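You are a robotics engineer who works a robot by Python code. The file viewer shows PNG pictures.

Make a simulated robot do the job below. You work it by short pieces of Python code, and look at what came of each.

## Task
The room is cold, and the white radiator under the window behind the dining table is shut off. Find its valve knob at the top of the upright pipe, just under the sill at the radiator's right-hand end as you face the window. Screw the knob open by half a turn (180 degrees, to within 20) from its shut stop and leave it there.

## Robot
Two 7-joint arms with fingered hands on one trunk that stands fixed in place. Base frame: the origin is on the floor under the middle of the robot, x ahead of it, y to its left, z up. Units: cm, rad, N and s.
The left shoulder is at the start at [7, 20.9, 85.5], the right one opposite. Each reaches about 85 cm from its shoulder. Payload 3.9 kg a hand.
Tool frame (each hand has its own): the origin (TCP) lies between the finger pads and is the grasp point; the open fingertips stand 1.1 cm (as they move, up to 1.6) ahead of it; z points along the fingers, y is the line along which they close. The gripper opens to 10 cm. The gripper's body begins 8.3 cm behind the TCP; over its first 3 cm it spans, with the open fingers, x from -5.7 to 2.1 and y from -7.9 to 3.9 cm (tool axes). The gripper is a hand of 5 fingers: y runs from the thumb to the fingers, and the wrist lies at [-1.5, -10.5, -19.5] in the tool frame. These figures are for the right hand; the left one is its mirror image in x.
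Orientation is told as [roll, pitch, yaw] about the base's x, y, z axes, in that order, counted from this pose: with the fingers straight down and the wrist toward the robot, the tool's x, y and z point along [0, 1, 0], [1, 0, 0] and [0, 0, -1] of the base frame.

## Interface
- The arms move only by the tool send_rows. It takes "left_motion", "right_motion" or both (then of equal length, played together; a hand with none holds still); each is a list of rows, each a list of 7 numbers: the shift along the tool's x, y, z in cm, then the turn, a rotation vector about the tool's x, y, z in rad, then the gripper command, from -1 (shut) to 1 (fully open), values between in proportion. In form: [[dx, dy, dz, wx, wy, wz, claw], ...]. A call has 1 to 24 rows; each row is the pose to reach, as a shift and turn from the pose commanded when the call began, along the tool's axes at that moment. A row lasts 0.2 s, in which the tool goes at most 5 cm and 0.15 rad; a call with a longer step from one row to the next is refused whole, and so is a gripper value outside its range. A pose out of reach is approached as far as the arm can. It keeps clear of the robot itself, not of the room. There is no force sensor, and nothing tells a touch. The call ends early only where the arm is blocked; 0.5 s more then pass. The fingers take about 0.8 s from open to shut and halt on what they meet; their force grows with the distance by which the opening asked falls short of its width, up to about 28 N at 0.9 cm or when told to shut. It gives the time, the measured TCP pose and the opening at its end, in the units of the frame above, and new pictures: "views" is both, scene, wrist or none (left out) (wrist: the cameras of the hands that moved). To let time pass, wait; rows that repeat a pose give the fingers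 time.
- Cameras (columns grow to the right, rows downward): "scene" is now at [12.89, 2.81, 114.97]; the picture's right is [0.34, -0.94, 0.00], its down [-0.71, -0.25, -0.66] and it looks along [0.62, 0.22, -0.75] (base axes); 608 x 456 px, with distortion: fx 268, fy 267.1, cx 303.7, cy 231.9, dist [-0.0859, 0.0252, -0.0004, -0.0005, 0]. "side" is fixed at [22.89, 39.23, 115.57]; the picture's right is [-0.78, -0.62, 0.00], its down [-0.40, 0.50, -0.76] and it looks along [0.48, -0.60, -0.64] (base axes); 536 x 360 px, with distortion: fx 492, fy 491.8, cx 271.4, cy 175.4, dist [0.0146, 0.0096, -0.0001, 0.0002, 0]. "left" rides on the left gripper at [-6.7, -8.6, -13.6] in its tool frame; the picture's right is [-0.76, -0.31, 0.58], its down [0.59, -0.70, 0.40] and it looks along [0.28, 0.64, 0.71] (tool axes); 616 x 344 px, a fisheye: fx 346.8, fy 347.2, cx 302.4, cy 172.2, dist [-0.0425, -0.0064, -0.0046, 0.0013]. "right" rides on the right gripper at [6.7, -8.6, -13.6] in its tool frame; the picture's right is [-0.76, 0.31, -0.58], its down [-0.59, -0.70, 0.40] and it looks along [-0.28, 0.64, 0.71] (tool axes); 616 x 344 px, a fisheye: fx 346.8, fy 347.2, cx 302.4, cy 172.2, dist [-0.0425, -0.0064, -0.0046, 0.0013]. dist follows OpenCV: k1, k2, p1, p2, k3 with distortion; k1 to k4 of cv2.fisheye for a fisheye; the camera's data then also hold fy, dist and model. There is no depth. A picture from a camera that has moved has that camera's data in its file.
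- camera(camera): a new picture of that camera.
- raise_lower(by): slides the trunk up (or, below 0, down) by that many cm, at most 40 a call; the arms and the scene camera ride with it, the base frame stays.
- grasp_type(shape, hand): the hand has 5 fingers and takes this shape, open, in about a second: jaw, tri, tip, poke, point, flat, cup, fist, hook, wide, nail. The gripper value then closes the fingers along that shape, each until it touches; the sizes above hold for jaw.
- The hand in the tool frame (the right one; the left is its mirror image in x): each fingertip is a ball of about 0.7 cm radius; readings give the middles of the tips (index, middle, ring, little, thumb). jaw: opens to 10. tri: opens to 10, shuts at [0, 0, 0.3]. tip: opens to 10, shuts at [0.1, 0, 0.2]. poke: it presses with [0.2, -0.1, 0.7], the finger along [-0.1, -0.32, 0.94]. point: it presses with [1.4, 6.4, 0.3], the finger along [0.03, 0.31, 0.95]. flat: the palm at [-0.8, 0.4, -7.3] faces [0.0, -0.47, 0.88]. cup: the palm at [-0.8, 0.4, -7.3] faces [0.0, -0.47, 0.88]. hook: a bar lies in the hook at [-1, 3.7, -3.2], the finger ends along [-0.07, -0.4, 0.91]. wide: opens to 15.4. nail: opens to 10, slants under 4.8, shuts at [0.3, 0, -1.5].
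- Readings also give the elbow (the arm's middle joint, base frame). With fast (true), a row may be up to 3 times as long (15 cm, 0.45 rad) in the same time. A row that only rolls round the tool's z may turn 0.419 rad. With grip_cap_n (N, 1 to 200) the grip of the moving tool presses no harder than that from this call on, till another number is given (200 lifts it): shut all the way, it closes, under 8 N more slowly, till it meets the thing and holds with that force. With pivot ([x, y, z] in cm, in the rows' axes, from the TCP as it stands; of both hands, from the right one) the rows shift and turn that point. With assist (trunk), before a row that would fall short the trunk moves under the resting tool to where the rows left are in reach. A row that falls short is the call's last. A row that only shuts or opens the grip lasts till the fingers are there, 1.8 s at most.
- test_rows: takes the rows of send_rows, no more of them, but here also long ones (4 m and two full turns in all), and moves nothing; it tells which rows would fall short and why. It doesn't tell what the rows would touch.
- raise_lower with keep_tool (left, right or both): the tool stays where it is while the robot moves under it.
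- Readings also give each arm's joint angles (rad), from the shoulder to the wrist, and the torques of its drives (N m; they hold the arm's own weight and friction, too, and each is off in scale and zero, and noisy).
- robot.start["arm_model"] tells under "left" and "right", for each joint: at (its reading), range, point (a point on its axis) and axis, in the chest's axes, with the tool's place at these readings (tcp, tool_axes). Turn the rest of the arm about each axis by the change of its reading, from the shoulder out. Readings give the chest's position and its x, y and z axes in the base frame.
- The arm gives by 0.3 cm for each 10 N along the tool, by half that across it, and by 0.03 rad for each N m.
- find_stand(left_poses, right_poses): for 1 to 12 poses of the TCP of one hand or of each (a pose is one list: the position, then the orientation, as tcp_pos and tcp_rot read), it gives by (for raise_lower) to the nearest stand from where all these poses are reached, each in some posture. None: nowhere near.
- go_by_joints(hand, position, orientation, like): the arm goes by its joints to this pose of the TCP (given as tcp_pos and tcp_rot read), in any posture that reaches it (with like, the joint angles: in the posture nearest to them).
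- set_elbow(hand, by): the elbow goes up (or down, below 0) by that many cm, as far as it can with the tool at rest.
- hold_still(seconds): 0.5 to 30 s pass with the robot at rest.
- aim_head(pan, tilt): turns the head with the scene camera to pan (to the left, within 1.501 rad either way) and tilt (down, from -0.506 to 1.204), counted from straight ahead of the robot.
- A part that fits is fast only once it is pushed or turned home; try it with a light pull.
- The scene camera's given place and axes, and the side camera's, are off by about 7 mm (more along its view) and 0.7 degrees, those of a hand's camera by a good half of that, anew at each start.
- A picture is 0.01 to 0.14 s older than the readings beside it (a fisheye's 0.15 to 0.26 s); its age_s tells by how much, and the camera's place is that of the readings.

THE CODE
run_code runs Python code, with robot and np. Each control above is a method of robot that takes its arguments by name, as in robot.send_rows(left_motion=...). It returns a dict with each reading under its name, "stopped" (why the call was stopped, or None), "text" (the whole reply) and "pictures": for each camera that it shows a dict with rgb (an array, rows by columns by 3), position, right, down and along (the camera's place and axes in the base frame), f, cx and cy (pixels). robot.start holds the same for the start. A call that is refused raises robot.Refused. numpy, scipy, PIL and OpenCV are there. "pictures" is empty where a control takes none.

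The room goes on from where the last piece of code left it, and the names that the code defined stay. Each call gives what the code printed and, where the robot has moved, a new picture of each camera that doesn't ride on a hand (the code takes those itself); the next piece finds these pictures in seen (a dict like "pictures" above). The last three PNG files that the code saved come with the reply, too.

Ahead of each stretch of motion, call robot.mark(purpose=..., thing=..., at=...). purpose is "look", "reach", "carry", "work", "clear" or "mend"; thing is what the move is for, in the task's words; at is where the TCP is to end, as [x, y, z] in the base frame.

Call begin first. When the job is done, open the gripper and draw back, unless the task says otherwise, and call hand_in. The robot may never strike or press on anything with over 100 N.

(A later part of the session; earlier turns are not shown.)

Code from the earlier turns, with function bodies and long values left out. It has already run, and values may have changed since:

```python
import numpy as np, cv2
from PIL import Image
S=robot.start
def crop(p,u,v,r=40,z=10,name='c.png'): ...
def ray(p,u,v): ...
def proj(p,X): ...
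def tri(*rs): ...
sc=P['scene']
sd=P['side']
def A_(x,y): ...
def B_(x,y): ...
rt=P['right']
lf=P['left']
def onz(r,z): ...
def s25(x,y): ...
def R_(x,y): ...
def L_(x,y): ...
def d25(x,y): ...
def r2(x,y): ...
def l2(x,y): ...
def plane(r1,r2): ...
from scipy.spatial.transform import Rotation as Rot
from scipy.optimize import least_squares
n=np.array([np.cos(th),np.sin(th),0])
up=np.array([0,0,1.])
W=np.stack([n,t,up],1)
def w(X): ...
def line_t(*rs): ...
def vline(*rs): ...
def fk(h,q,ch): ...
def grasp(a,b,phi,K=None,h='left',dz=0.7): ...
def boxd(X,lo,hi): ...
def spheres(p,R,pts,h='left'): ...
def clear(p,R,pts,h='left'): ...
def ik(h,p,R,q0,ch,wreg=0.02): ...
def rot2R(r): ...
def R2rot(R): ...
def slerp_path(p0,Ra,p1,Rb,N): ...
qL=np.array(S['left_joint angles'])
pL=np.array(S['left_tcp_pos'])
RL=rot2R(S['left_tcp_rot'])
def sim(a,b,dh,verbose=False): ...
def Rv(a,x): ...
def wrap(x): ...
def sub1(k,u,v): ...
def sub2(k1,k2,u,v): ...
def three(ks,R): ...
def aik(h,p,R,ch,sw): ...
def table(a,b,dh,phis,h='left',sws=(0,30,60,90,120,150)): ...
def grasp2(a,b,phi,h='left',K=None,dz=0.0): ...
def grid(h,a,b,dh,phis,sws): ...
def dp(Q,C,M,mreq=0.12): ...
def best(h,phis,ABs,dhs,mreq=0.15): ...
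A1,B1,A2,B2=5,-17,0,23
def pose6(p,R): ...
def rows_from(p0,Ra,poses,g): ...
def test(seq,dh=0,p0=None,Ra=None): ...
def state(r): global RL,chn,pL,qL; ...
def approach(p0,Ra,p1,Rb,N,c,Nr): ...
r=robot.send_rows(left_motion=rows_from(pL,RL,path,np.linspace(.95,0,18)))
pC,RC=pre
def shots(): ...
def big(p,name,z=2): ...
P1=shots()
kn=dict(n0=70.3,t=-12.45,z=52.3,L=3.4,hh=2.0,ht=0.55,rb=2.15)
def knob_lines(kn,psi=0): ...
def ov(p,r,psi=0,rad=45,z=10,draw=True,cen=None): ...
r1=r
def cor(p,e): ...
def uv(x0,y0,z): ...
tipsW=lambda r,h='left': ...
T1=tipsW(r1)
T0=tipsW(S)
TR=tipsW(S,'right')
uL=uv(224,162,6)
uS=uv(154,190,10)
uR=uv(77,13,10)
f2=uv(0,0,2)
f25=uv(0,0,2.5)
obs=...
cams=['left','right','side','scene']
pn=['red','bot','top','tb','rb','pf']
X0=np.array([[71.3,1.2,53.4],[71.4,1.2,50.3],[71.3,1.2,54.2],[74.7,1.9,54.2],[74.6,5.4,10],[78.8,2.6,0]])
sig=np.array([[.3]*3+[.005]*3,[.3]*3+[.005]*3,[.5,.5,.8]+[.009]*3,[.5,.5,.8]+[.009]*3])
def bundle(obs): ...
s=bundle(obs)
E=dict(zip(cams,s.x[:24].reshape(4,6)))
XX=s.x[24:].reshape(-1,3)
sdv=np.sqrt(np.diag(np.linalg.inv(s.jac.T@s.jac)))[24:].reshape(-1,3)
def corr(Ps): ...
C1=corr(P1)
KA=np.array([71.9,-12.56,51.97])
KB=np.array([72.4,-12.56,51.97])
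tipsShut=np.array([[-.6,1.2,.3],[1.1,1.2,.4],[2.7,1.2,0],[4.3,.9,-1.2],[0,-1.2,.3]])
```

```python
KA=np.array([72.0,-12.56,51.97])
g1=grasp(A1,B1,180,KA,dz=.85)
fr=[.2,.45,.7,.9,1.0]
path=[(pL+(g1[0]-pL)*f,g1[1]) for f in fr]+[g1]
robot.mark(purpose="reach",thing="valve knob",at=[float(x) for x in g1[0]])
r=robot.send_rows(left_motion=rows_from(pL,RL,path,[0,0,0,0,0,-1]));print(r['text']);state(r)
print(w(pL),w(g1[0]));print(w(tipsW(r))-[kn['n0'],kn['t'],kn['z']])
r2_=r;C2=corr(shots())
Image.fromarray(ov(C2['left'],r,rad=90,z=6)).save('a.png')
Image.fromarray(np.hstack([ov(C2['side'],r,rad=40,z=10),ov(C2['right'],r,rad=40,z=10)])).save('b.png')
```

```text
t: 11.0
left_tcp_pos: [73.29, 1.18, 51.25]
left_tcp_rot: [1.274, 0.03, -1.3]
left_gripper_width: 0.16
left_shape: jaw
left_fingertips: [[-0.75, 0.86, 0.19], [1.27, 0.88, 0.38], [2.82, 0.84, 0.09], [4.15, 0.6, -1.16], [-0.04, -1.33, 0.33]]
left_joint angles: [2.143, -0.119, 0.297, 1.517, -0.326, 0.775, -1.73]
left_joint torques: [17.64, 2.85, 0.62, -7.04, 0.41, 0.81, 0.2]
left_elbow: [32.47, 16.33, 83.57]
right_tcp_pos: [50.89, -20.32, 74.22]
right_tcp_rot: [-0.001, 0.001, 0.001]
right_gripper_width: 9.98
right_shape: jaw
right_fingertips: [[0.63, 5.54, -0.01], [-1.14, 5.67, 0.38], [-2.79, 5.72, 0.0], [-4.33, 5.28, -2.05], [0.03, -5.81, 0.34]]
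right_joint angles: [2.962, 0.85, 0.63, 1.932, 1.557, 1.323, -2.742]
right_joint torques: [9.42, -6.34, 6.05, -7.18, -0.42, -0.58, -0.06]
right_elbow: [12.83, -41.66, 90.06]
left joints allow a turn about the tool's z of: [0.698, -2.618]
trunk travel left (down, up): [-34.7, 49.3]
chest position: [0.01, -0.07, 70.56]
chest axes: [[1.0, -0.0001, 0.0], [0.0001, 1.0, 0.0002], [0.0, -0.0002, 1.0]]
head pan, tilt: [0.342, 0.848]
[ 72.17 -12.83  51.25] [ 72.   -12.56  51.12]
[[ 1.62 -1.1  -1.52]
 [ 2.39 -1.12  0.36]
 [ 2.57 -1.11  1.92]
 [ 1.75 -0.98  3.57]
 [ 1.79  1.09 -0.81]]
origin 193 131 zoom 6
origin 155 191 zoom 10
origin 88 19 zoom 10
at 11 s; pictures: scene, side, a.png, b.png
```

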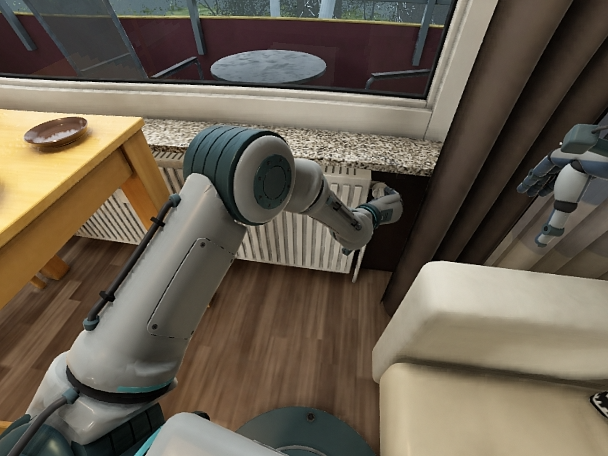

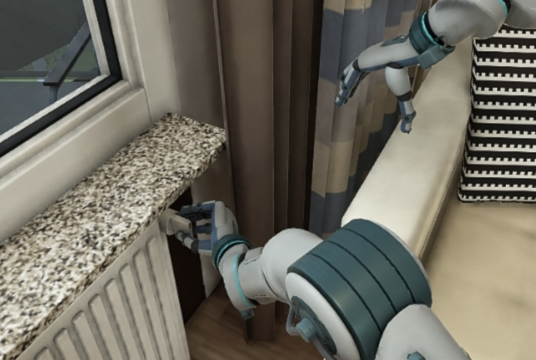

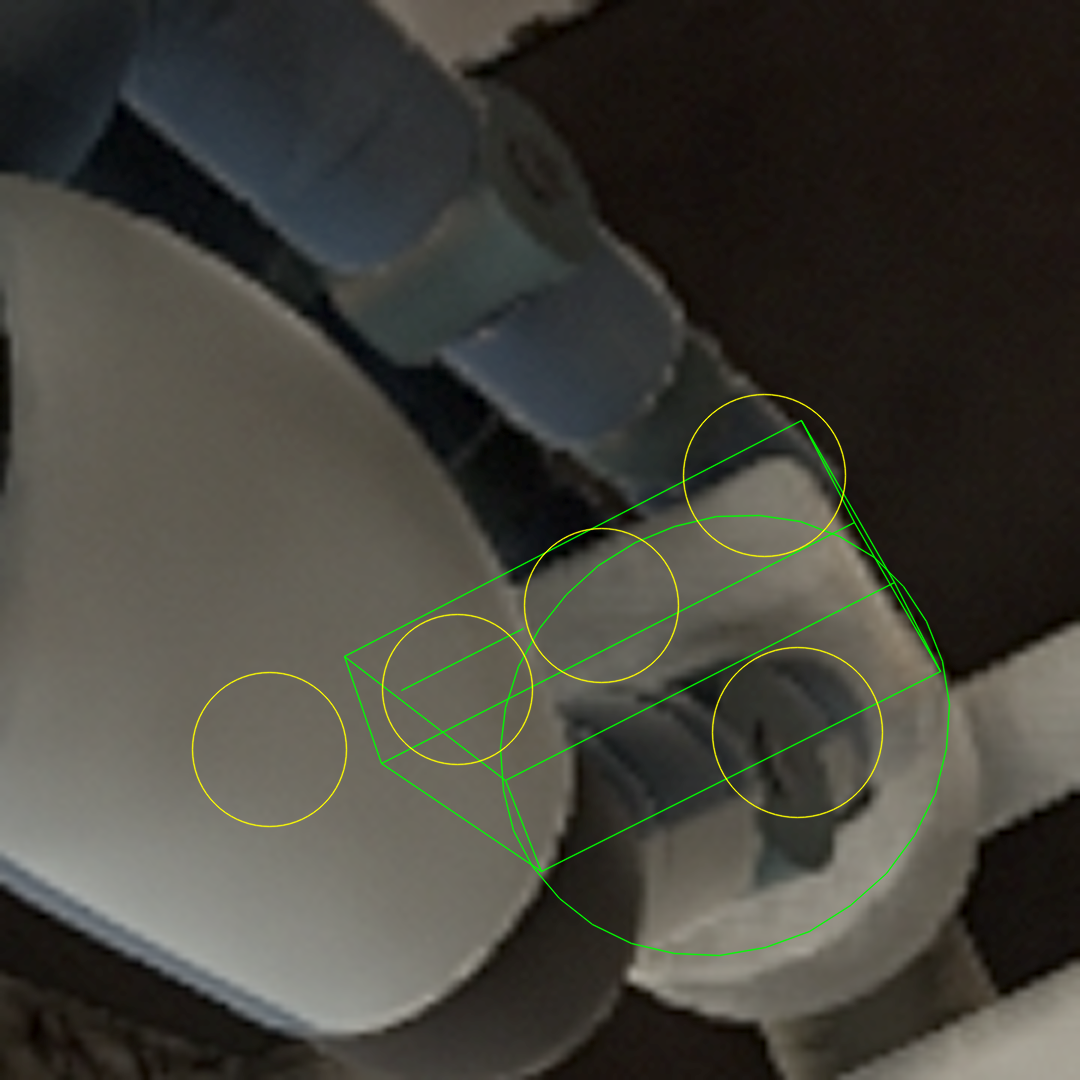

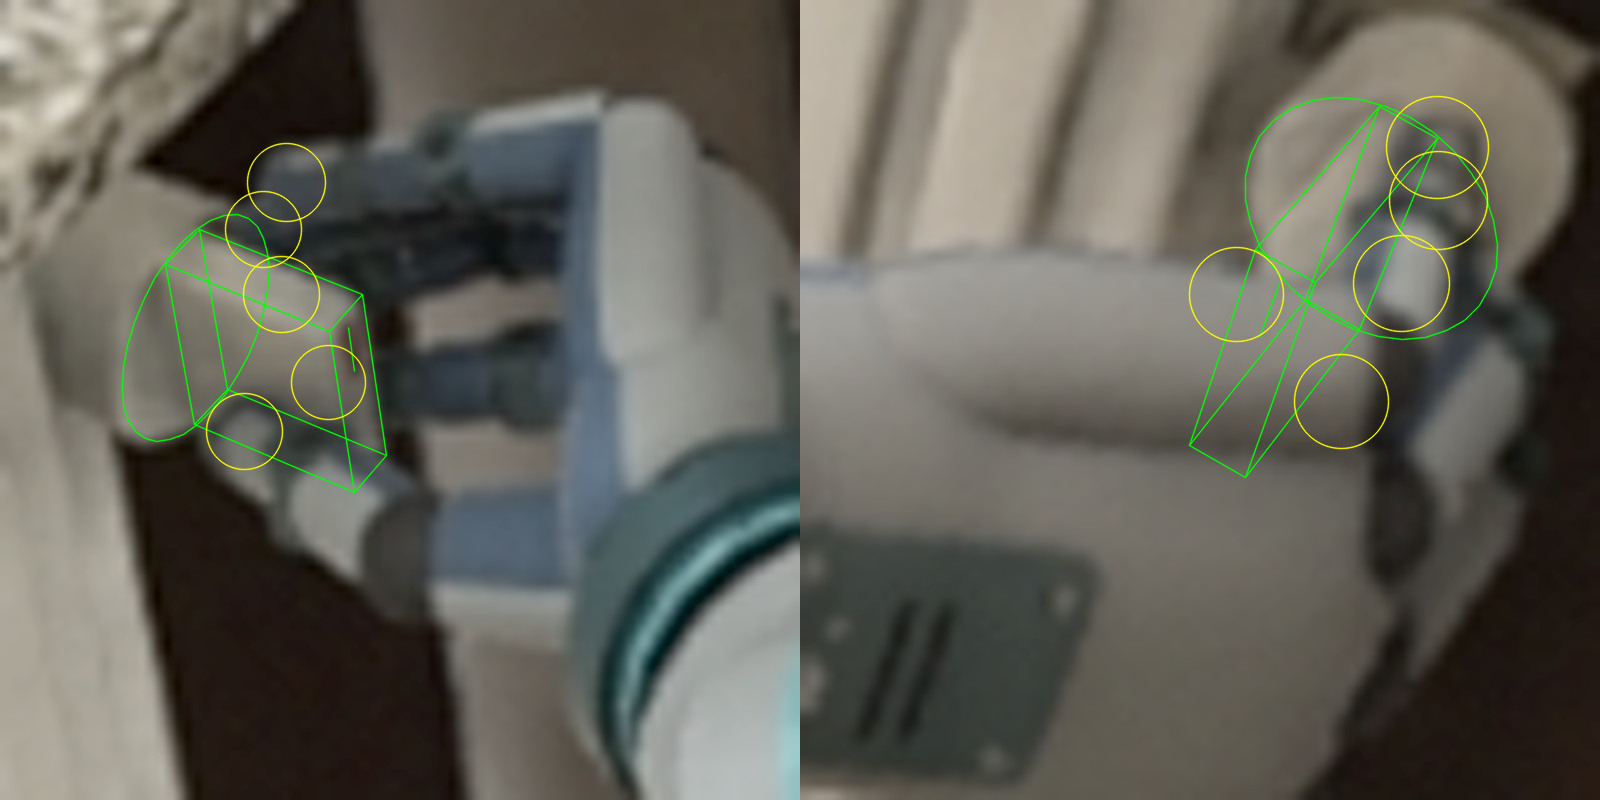

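```python
G1=lambda f:grasp(A1,B1,f,KA,dz=.85)
print(test([G1(f) for f in range(188,297,8)],0,*g1))
robot.mark(purpose="work",thing="valve knob",at=[float(x) for x in G1(292)[0]])
r=robot.send_rows(left_motion=rows_from(*g1,[G1(f) for f in(186,194,202,210)],-1));state(r)
def rep(r,G):
    print('stopped',r['stopped'],'width',r['left_gripper_width'],'q',r['left_joint angles'],'elbow',w(r['left_elbow']),'chest',r['chest position'])
    print('tips',r['left_fingertips']);print('torque',r['left_joint torques'],r.get("left joints allow a turn about the tool's z of"))
    print('pos err',w(pL-G[0]),'rot err deg',np.degrees(w(Rot.from_matrix(RL@G[1].T).as_rotvec())))
    _,_,pts,_=fk('left',qL,chn);print(clear(pL,RL,pts))
def view(r,psi):
    C=corr(shots())
    Image.fromarray(ov(C['left'],r,psi,rad=90,z=6)).save('a.png')
    Image.fromarray(np.hstack([ov(C['side'],r,psi,rad=40,z=10),ov(C['right'],r,psi,rad=40,z=10)])).save('b.png')
    return C
rep(r,G1(210));C3=view(r,30)
```

```text
every row is in reach
stopped None width 0.0 q [1.976, 0.042, 0.389, 1.494, -0.693, 1.183, -1.496] elbow [38.02 14.34 79.37] chest [0.05, -0.07, 70.34]
tips [[-0.58, 0.2, 0.0], [1.23, 1.04, 0.53], [2.7, 1.68, 0.27], [4.15, 0.6, -1.16], [0.8, -1.53, 0.27]]
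torque [21.56, 4.14, 3.27, -9.95, 0.48, 2.34, 0.42] [2.618, -6.109]
pos err [-0.18 -0.16 -0.09] rot err deg [ 1.11 -0.07 -0.49]
{'sofa': 11.8, 'seat': 11.0, 'sill': 4.4, 'curtain': 7.2, 'table': 16.7, 'rad': 5.4}
origin 183 134 zoom 6
origin 155 191 zoom 10
origin 88 19 zoom 10
at 12 s; pictures: scene, side, a.png, b.png
```

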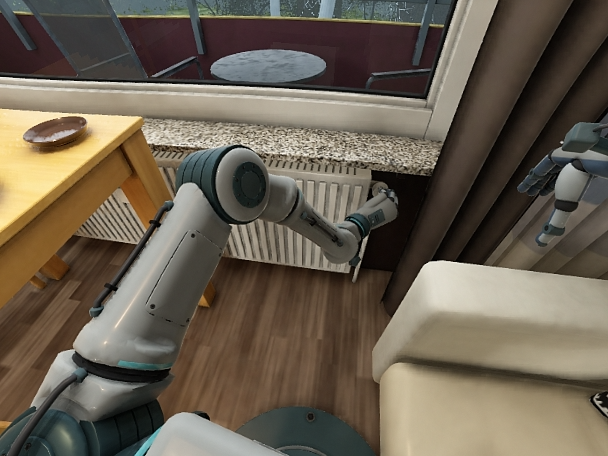

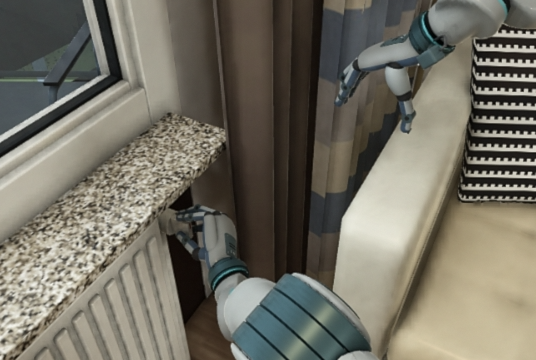

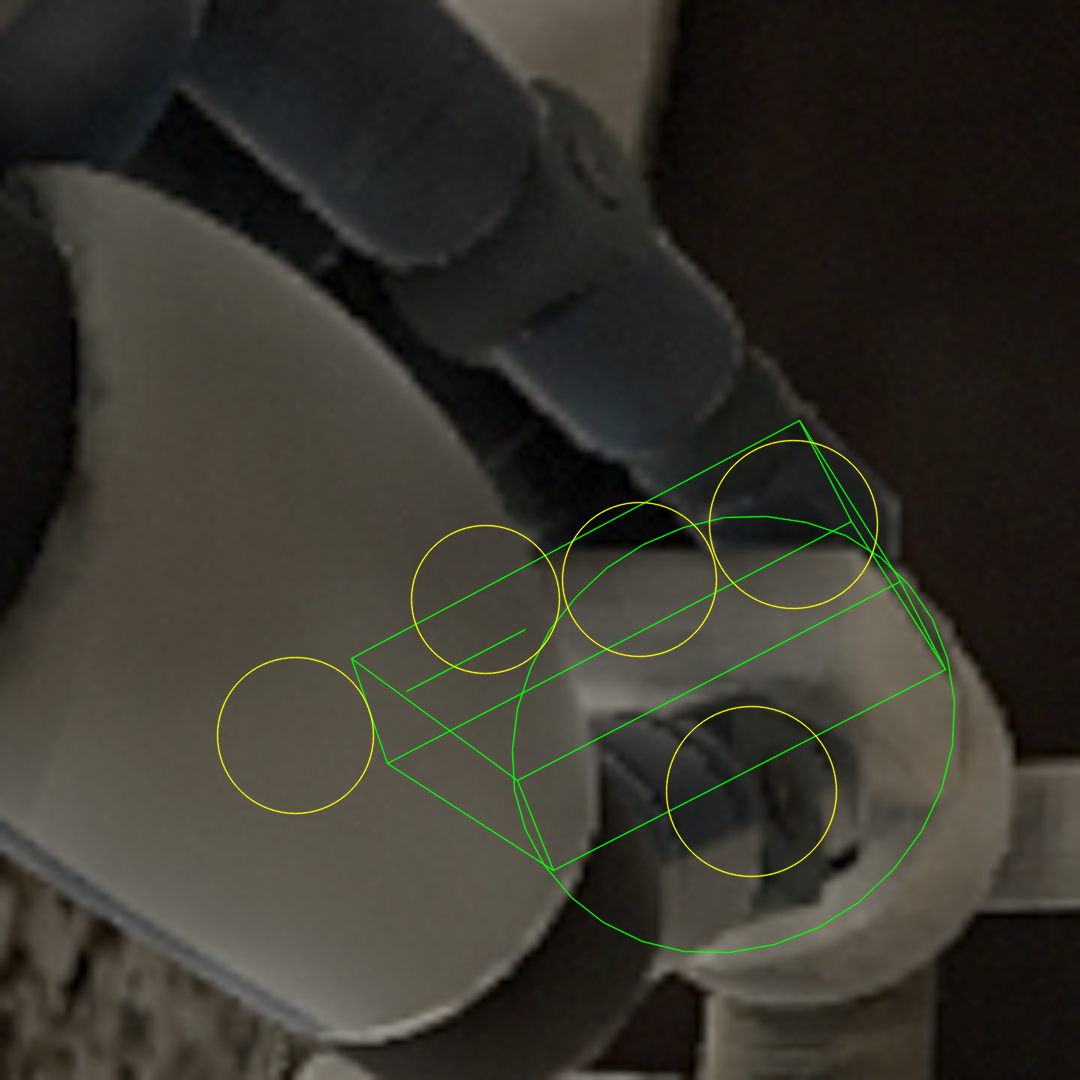

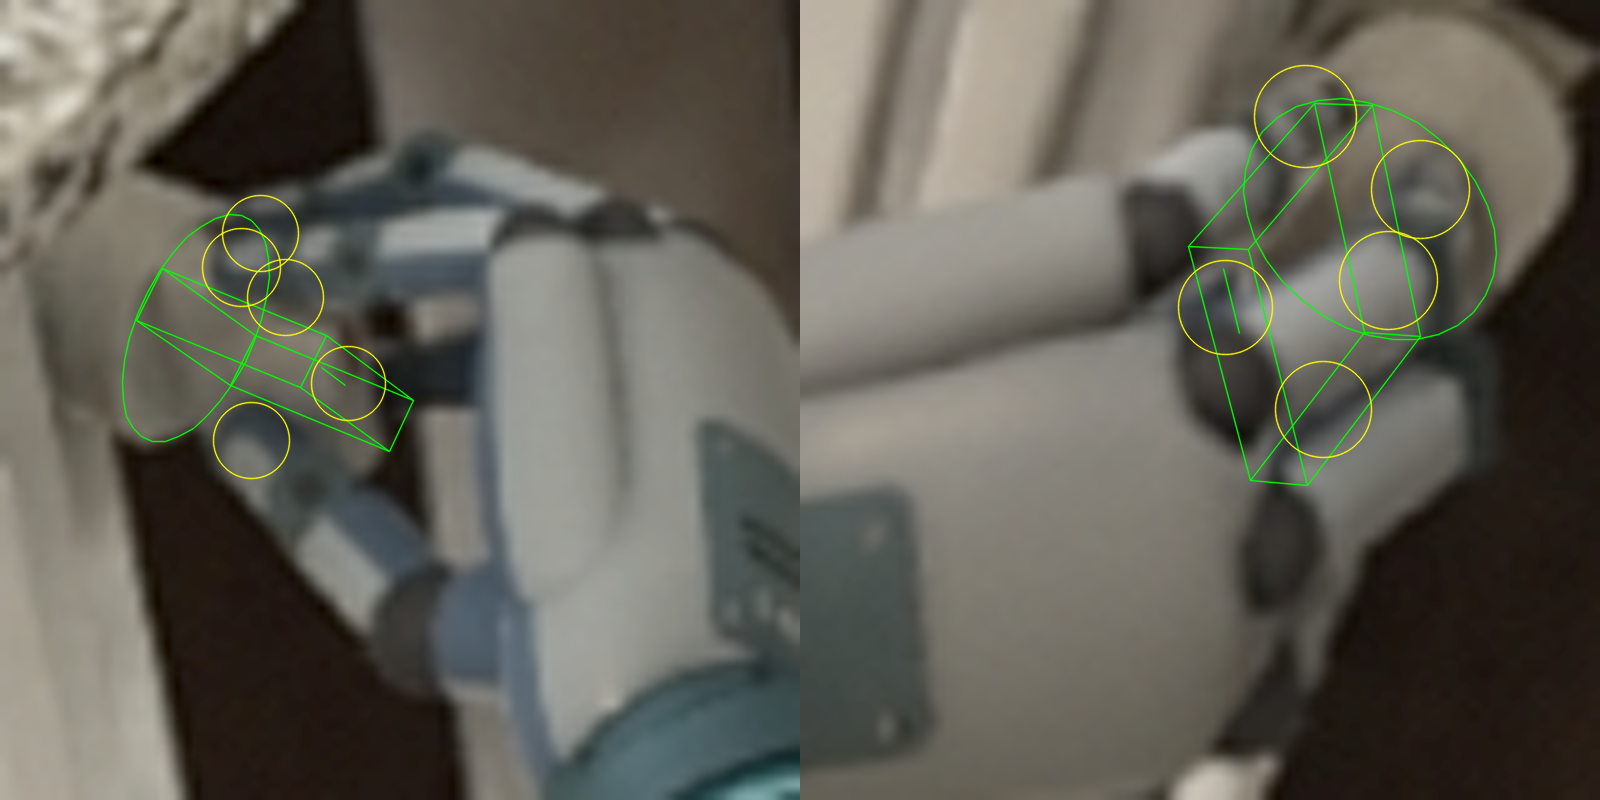

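```python
r3=r
print(w(tipsW(r3))-[kn['n0'],kn['t'],kn['z']])
print(w(tipsW(r2_))-[kn['n0'],kn['t'],kn['z']])
Image.fromarray(np.hstack([ov(C3['left'],r3,0,rad=70,z=6),ov(C3['left'],r3,0,rad=70,z=6,draw=False)])).save('a.png')
Image.fromarray(np.hstack([ov(C3['side'],r3,0,rad=30,z=14),ov(C3['side'],r3,0,rad=30,z=14,draw=False)])).save('b.png')
Image.fromarray(np.hstack([ov(C3['right'],r3,0,rad=30,z=14),ov(C3['right'],r3,0,rad=30,z=14,draw=False)])).save('c.png')
print(r3['text'])
```

```text
[[ 1.08 -1.03 -1.22]
 [ 2.19 -0.98  0.52]
 [ 2.42 -0.85  2.12]
 [ 1.41  0.87  3.26]
 [ 1.62  1.12 -0.94]]
[[ 1.62 -1.1  -1.52]
 [ 2.39 -1.12  0.36]
 [ 2.57 -1.11  1.92]
 [ 1.75 -0.98  3.57]
 [ 1.79  1.09 -0.81]]
origin 203 154 zoom 6
origin 203 154 zoom 6
origin 165 201 zoom 14
origin 165 201 zoom 14
origin 98 29 zoom 14
origin 98 29 zoom 14
t: 12.3
left_tcp_pos: [73.01, 0.8, 51.14]
left_tcp_rot: [1.231, -0.477, -1.294]
left_gripper_width: 0.0
left_shape: jaw
left_fingertips: [[-0.58, 0.2, 0.0], [1.23, 1.04, 0.53], [2.7, 1.68, 0.27], [4.15, 0.6, -1.16], [0.8, -1.53, 0.27]]
left_joint angles: [1.976, 0.042, 0.389, 1.494, -0.693, 1.183, -1.496]
left_joint torques: [21.56, 4.14, 3.27, -9.95, 0.48, 2.34, 0.42]
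left_elbow: [34.59, 21.33, 79.37]
right_tcp_pos: [50.91, -20.34, 74.22]
right_tcp_rot: [-0.001, 0.001, 0.001]
right_gripper_width: 9.98
right_shape: jaw
right_fingertips: [[0.63, 5.54, -0.01], [-1.14, 5.67, 0.38], [-2.79, 5.72, 0.0], [-4.33, 5.28, -2.05], [0.03, -5.81, 0.34]]
right_joint angles: [2.964, 0.848, 0.63, 1.929, 1.559, 1.326, -2.744]
right_joint torques: [9.13, -6.95, 6.05, -7.03, -0.45, -0.59, -0.07]
right_elbow: [13.02, -41.07, 89.85]
left joints allow a turn about the tool's z of: [2.618, -6.109]
trunk travel left (down, up): [-34.7, 49.3]
chest position: [0.05, -0.07, 70.34]
chest axes: [[1.0, -0.0001, -0.0004], [0.0001, 1.0, 0.0004], [0.0004, -0.0004, 1.0]]
head pan, tilt: [0.342, 0.848]
at 12 s; pictures: a.png, b.png, c.png
```

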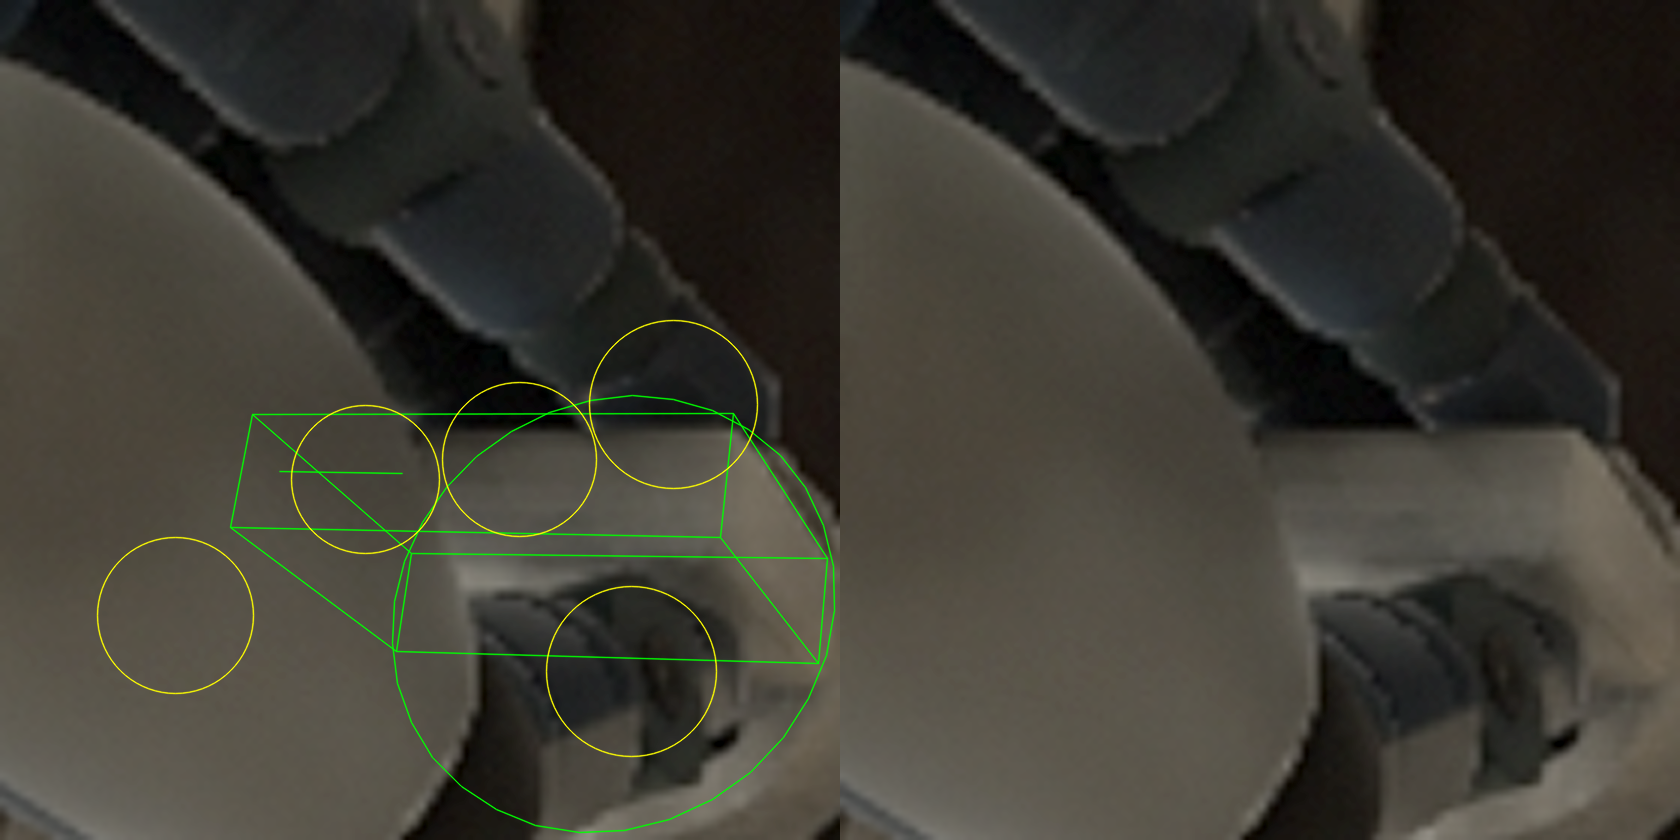

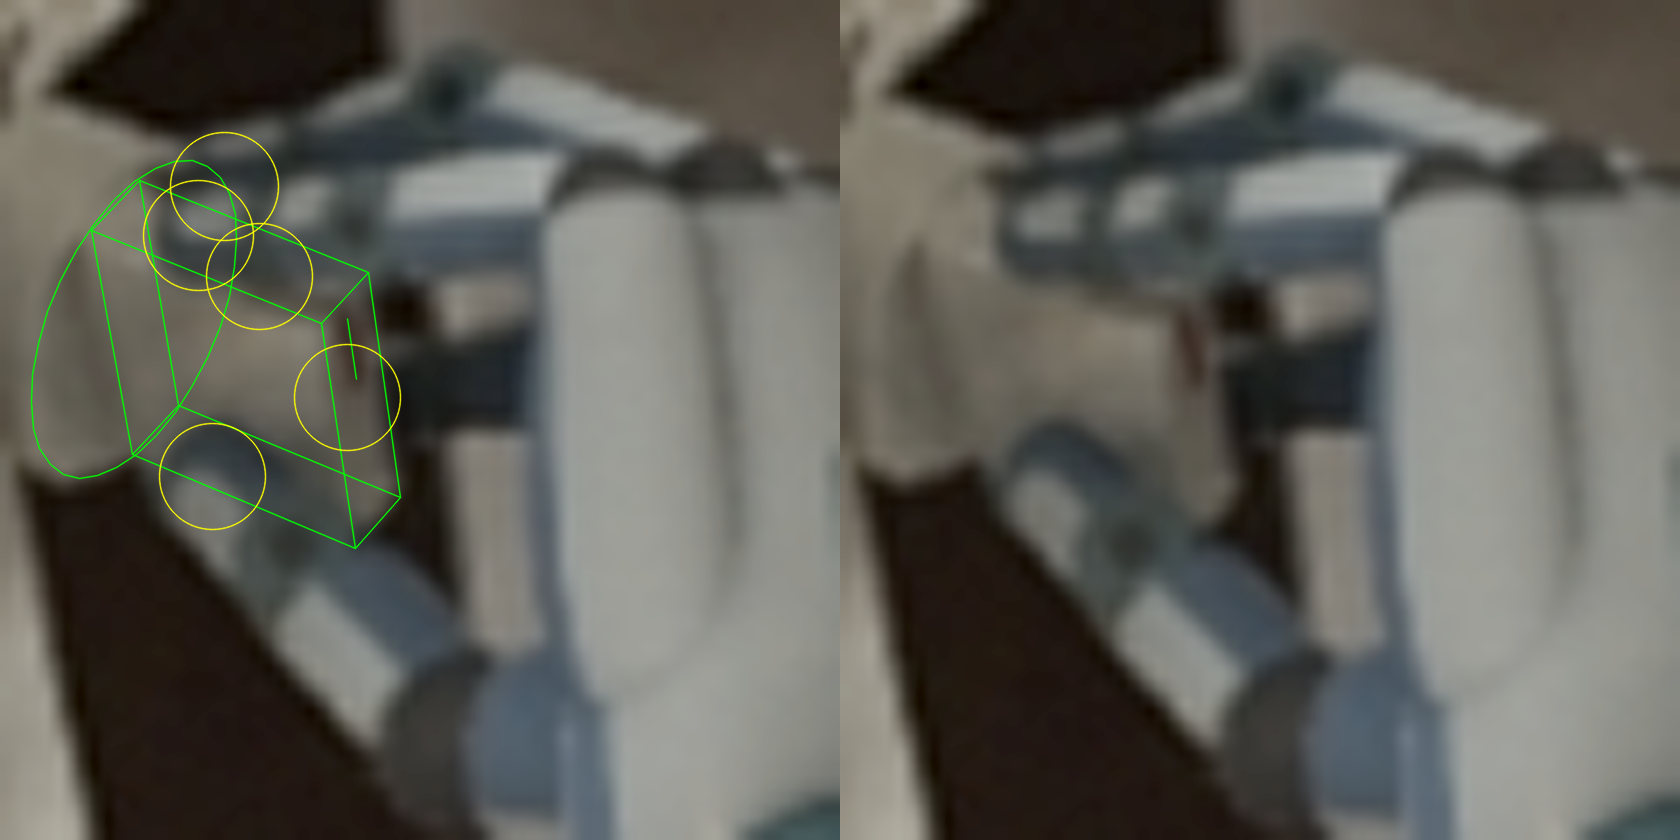

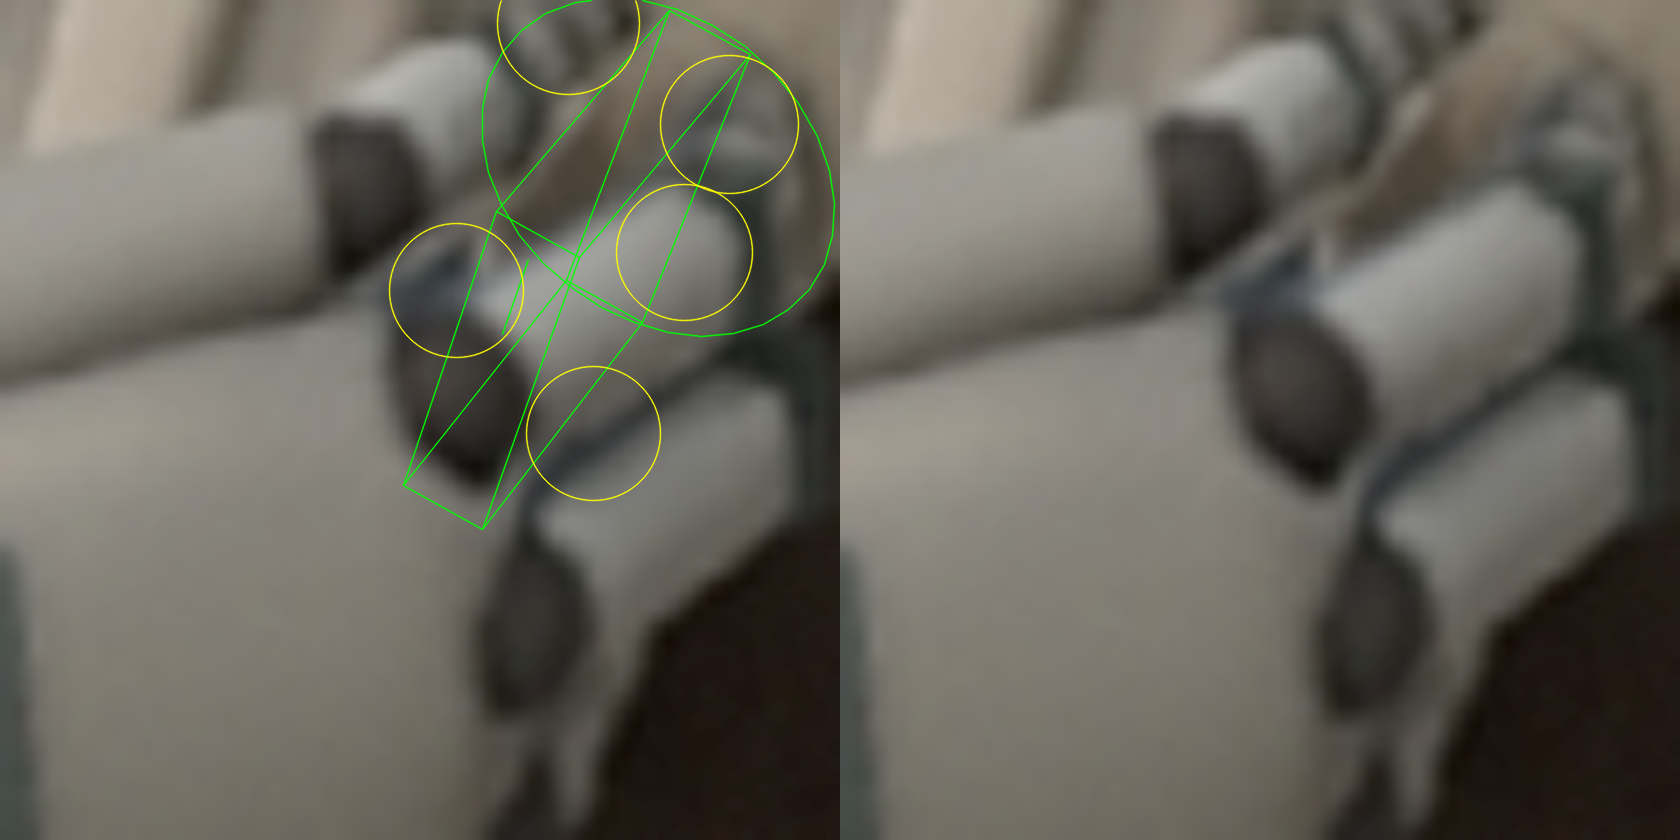

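```python
def gravreg(h,q):
    p,R,pts,ax=fk(h,q,np.zeros(3));p=p/100;pts=pts/100;g=np.array([0,0,9.81]);m=-1 if h=='left' else 1
    cols=[]
    def pm(X,j): return np.array([ax[i]@np.cross(X-pts[i],g) if i<j else 0 for i in range(7)])
    cols.append(pm((pts[1]+pts[3])/2,3));cols.append(pm(pts[3],4));cols.append(pm((pts[3]+pts[5])/2,4));cols.append(pm(pts[5],4))
    cols.append(pm(p+R@np.array([-.015*m,-.04,-.115]),7));cols.append(pm(p+R@np.array([.05*m,-.086,-.136]),7))
    return np.array(cols).T
data=[('left',S['left_joint angles'],S['left_joint torques']),('left',[2.962,0.103,-0.131,2.426,-0.264,0.136,0.03],[7.98,-2.09,0.61,-6.11,-0.05,0.62,-0.01]),('left',r1['left_joint angles'],r1['left_joint torques'])]
for h,q,tq in data+[('right',S['right_joint angles'],S['right_joint torques']),('right',r1['right_joint angles'],r1['right_joint torques'])]:
    print(h,np.array(tq),gravreg(h,q)@[1,1,1,.5,.7,.1])
sg=np.array([.8,.8,.5,.5,.12,.12,.04])
A=np.vstack([gravreg(h,q)/sg[:,None] for h,q,_ in data]+[np.diag([1,1,1,1,2,15.])]);b=np.r_[np.concatenate([np.array(tq)/sg for _,_,tq in data]),np.array([1,1,1,.5,.7,.07])*[1,1,1,1,2,15]]
mm=np.linalg.lstsq(A,b,rcond=None)[0];print('masses',mm)
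def wrench(r):
    q=r['left_joint angles'];res=np.array(r['left_joint torques'])-gravreg('left',q)@mm
    p,R,pts,ax=fk('left',q,np.array(r['chest position']));c=W@np.array([72.4,kn['t'],kn['z']])
    J=np.array([np.r_[w(np.cross(ax[i],(c-pts[i])/100)),w(ax[i])] for i in range(7)])
    A=np.vstack([J/sg[:,None],np.diag([.03,.03,.03,0,1/.2,1/.2])]);x=np.linalg.lstsq(A,np.r_[res/sg,np.zeros(6)],rcond=None)[0]
    print('res',res,'F',x[:3],'M',x[3:],'sd',np.sqrt(np.diag(np.linalg.inv(A.T@A))))
for rr in(r1,r2_,r3): wrench(rr)
```

```text
left [ 8.74 -2.29  0.49 -6.25  0.03  0.53 -0.01] [ 6.9  -1.29  0.47 -3.85  0.04  0.42  0.04]
left [ 7.98 -2.09  0.61 -6.11 -0.05  0.62 -0.01] [ 6.9  -1.3   0.47 -3.87  0.04  0.42  0.04]
left [16.07  3.56  1.   -6.09 -0.12  0.87  0.09] [12.19  2.72  1.06 -3.95 -0.06  0.59  0.02]
right [ 9.83 -5.51  5.1  -6.95 -0.38 -0.43 -0.06] [ 7.8  -3.48  4.37 -4.21 -0.2  -0.27  0.04]
right [ 9.27 -5.81  5.97 -7.15 -0.42 -0.6  -0.07] [ 7.54 -4.07  5.18 -4.48 -0.24 -0.37  0.04]
masses [0.88 0.76 1.16 1.05 1.07 0.01]
res [ 0.55 -0.08 -0.56 -0.18 -0.04  0.01  0.05] F [ 1.38 -0.22 -0.37] M [-0.06  0.02 -0.07] sd [2.04 1.07 1.11 0.1  0.19 0.18]
res [ 0.02  0.11 -1.52 -0.18  0.46 -0.07  0.16] F [ 3.33  0.92 -1.98] M [-0.1   0.09  0.03] sd [2.63 1.52 1.51 0.11 0.17 0.18]
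res [ 3.7   2.66 -0.94 -4.25  0.62  1.49  0.38] F [7.88 0.8  3.11] M [-0.73 -0.06 -0.18] sd [2.07 1.38 1.14 0.12 0.18 0.17]
at 12 s; pictures: none, as the robot has not moved
```

```python
from scipy.ndimage import map_coordinates,gaussian_filter
def edgefit(p,a,b,half=4,N=30):
    g=gaussian_filter(p['rgb'].astype(float).mean(2),.6);a=np.array(a,float);b=np.array(b,float);d=(b-a)/np.linalg.norm(b-a);m=np.array([-d[1],d[0]]);s=np.arange(-half,half+.01,.1);out=[]
    for f in np.linspace(0,1,N):
        c=a+(b-a)*f;q=c[None]+s[:,None]*m;v=map_coordinates(g,[q[:,1],q[:,0]],order=3);dv=np.abs(np.gradient(v));k=dv>dv.max()*.6
        out.append(c+m*(s[k]*dv[k]).sum()/dv[k].sum())
    return np.array(out)
def ang_on_plane(p,pts,nn):
    X=[]
    for u in pts:
        o,d=ray(p,*u);X.append(w(o+d*(nn-o@n)/(d@n)))
    X=np.array(X)[:,1:];c=X.mean(0);_,sv,V=np.linalg.svd(X-c);d=V[0]*np.sign(V[0][1])
    return round(float(np.degrees(np.arctan2(d[0],d[1]))),2),(c-[kn['t'],kn['z']]).round(2),round(float(sv[1]/len(X)**.5),3)
u3=uv(183,134,6);u2=uv(193,131,6);u1=uv(229,153,6)
print('now  wing',ang_on_plane(C3['left'],edgefit(C3['left'],u3(580,548),u3(830,548)),kn['n0']))
print('grip wing',ang_on_plane(C2['left'],edgefit(C2['left'],u2(530,575),u2(760,463)),kn['n0']))
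print('pre  wing',ang_on_plane(C1['left'],edgefit(C1['left'],u1(400,694),u1(480,654)),kn['n0']))
for nm,C in(('now',C3),('grip',C2),('pre',C1)):
    p=C['left'];res=[]
    for dt in(-.8,.8):
        a,b=proj(p,np.array([W@np.array([78,-12.6+dt,z]) for z in(45,33)]))
        res.append(ang_on_plane(p,edgefit(p,a,b,half=6),78))
    print(nm,'pipe',res)
big(C3['left'],'l.png')
```

```text
now  wing (-0.11, array([-0.37, -0.88]), 0.03)
grip wing (-1.65, array([-0.35, -0.62]), 0.012)
pre  wing (1.75, array([-0.44,  1.23]), 0.016)
now pipe [(0.2, array([ -0.86, -12.6 ]), 0.011), (0.33, array([  0.77, -12.6 ]), 0.01)]
grip pipe [(-0.49, array([ -0.71, -12.53]), 0.007), (-0.41, array([  0.95, -12.52]), 0.006)]
pre pipe [(-0.52, array([ -0.78, -12.69]), 0.007), (-0.33, array([  0.84, -12.68]), 0.005)]
at 12 s; pictures: l.png
```

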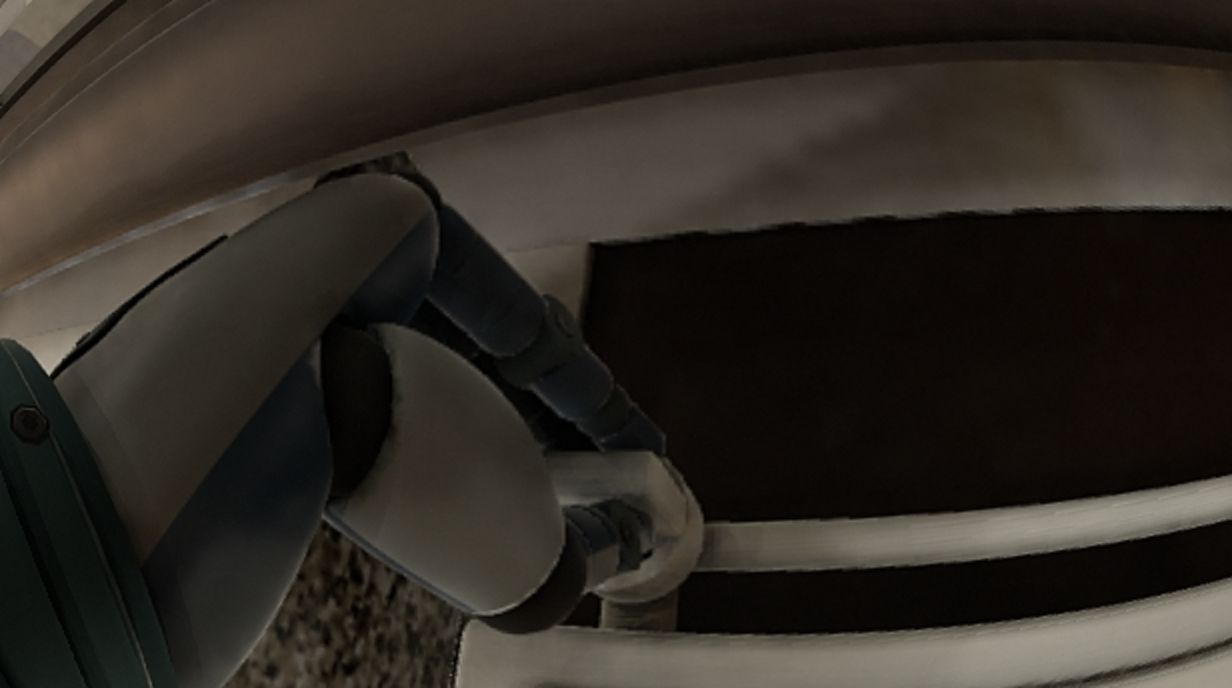

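```python
def G1b(f,d): 
    p,R=G1(f);return p-up*d,R
robot.mark(purpose="work",thing="valve knob",at=[float(x) for x in G1b(224,.6)[0]])
r=robot.send_rows(left_motion=rows_from(*G1(210),[G1b(215,.25),G1b(220,.5),G1b(224,.6)],-1));state(r);cur=G1b(224,.6)
rep(r,cur);wrench(r);print(w(tipsW(r))-[kn['n0'],kn['t'],kn['z']]);r4=r;C4=view(r,0)
```

```text
stopped None width 0.0 q [1.881, 0.063, 0.417, 1.44, -0.812, 1.389, -1.393] elbow [38.45 14.43 76.69] chest [-0.13, -0.14, 70.45]
tips [[-0.58, 0.2, 0.0], [0.59, 1.07, 0.55], [2.92, 1.77, 0.2], [4.15, 0.6, -1.16], [0.74, -1.47, 0.24]]
torque [15.73, -0.9, 4.1, -4.98, -0.18, 0.02, 0.53] [3.316, -5.934]
pos err [-0.04  0.2   0.52] rot err deg [ 0.7  -0.54 -0.04]
{'sofa': 11.2, 'seat': 10.3, 'sill': 4.5, 'curtain': 8.3, 'table': 16.7, 'rad': 4.9}
res [-2.23 -2.   -0.47  0.29  0.   -0.76  0.5 ] F [ 5.97 -5.17 -5.76] M [-0.39 -0.04 -0.12] sd [1.86 1.28 1.03 0.12 0.19 0.17]
[[ 1.23 -0.92 -0.96]
 [ 2.16 -0.87  0.29]
 [ 2.54  0.18  2.48]
 [ 1.51  2.05  2.91]
 [ 1.71  1.16 -1.21]]
origin 188 126 zoom 6
origin 155 191 zoom 10
origin 90 18 zoom 10
at 13 s; pictures: scene, side, a.png, b.png
```

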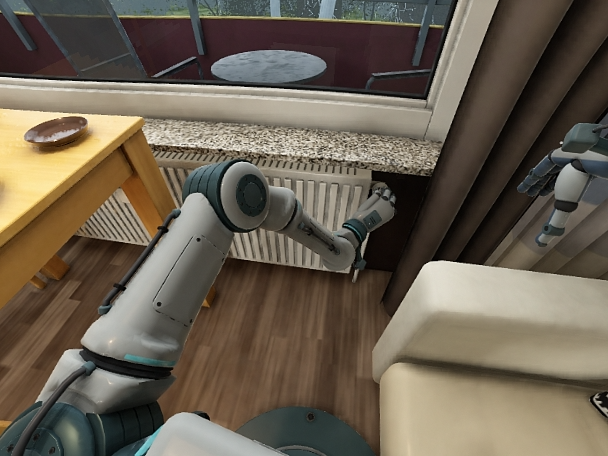

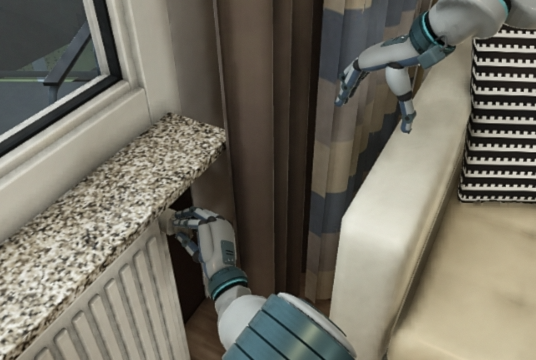

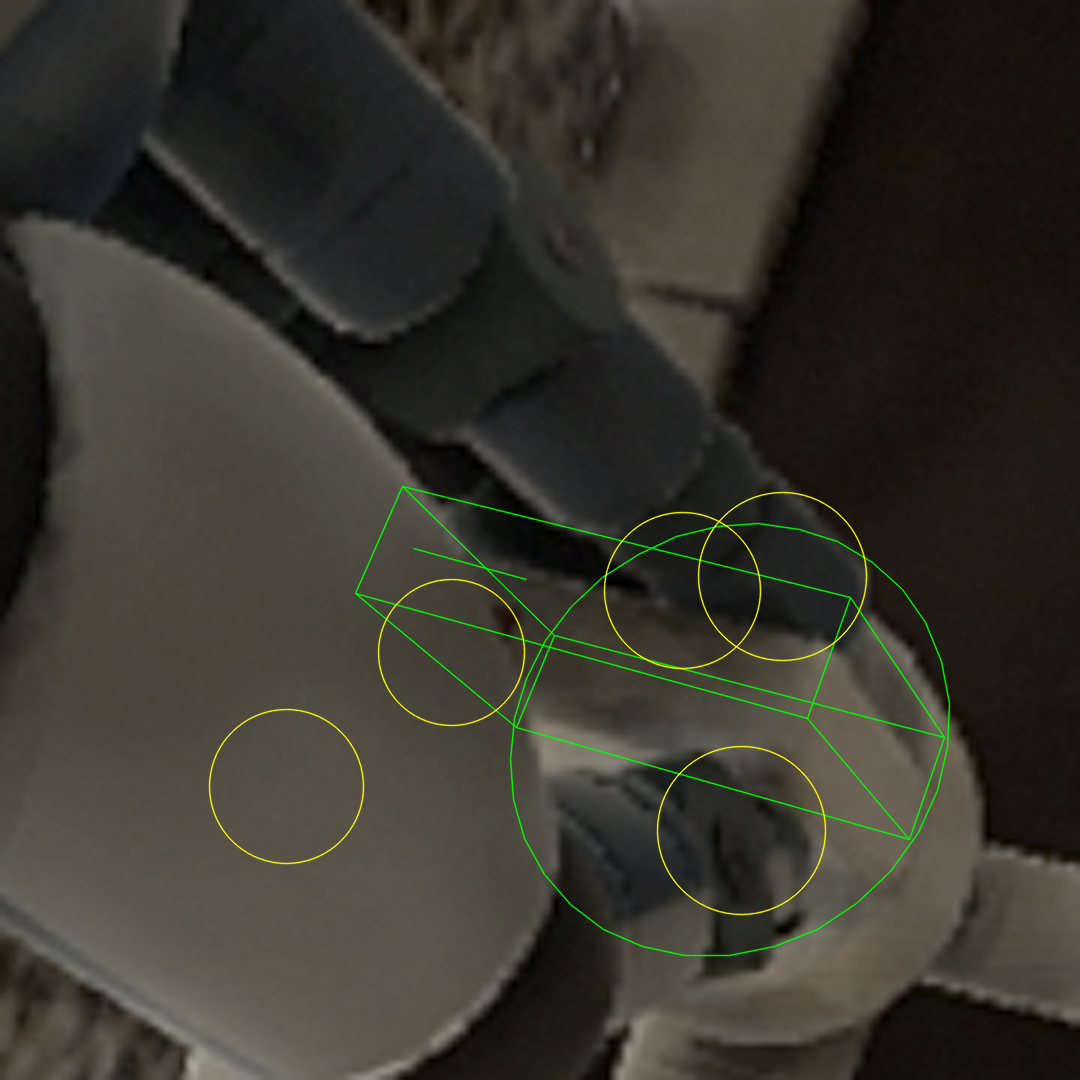

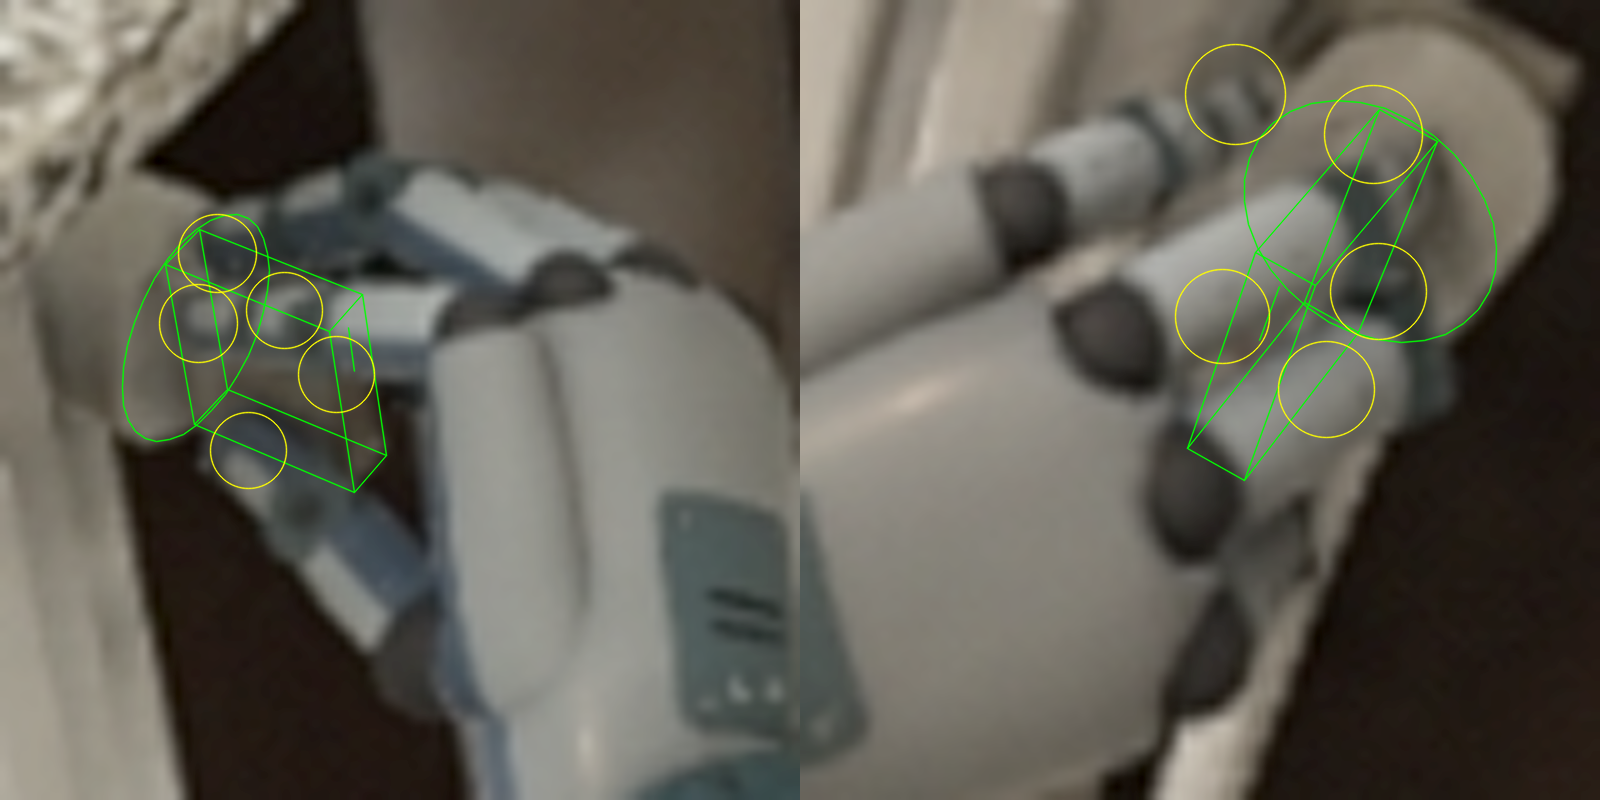

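```python
u4=uv(188,126,6)
for a,b in[((560,572),(630,592)),((680,606),(820,640))]:
    print('wing',ang_on_plane(C4['left'],edgefit(C4['left'],u4(*a),u4(*b),half=3),kn['n0']))
p=C4['left']
for dt in(-.8,.8):
    a,b=proj(p,np.array([W@np.array([78,-12.6+dt,z]) for z in(45,33)]));print(ang_on_plane(p,edgefit(p,a,b,half=6),78))
def enh(p,name,rad=60,z=9):
    c=proj(p,W@np.array([kn['n0']+1,kn['t'],kn['z']]))[0];x0=int(c[0]-rad);y0=int(min(c[1]-rad,p['rgb'].shape[0]-2*rad))
    I=p['rgb'][y0:y0+2*rad,x0:x0+2*rad].astype(float);I=np.clip(I/np.percentile(I,99),0,1)**.7*255
    Image.fromarray(cv2.resize(I.astype(np.uint8),None,fx=z,fy=z,interpolation=cv2.INTER_CUBIC)).save(name);print(x0,y0,z)
enh(C4['left'],'a.png');enh(C1['left'],'b.png');enh(C4['side'],'c.png',30,16)
```

```text
wing (4.17, array([-0.11,  0.01]), 0.015)
wing (0.88, array([-0.09, -1.35]), 0.013)
(0.27, array([ -0.57, -12.62]), 0.026)
(-0.21, array([  0.87, -12.62]), 0.153)
233 172 9
265 206 9
155 198 16
at 13 s; pictures: a.png, b.png, c.png
```

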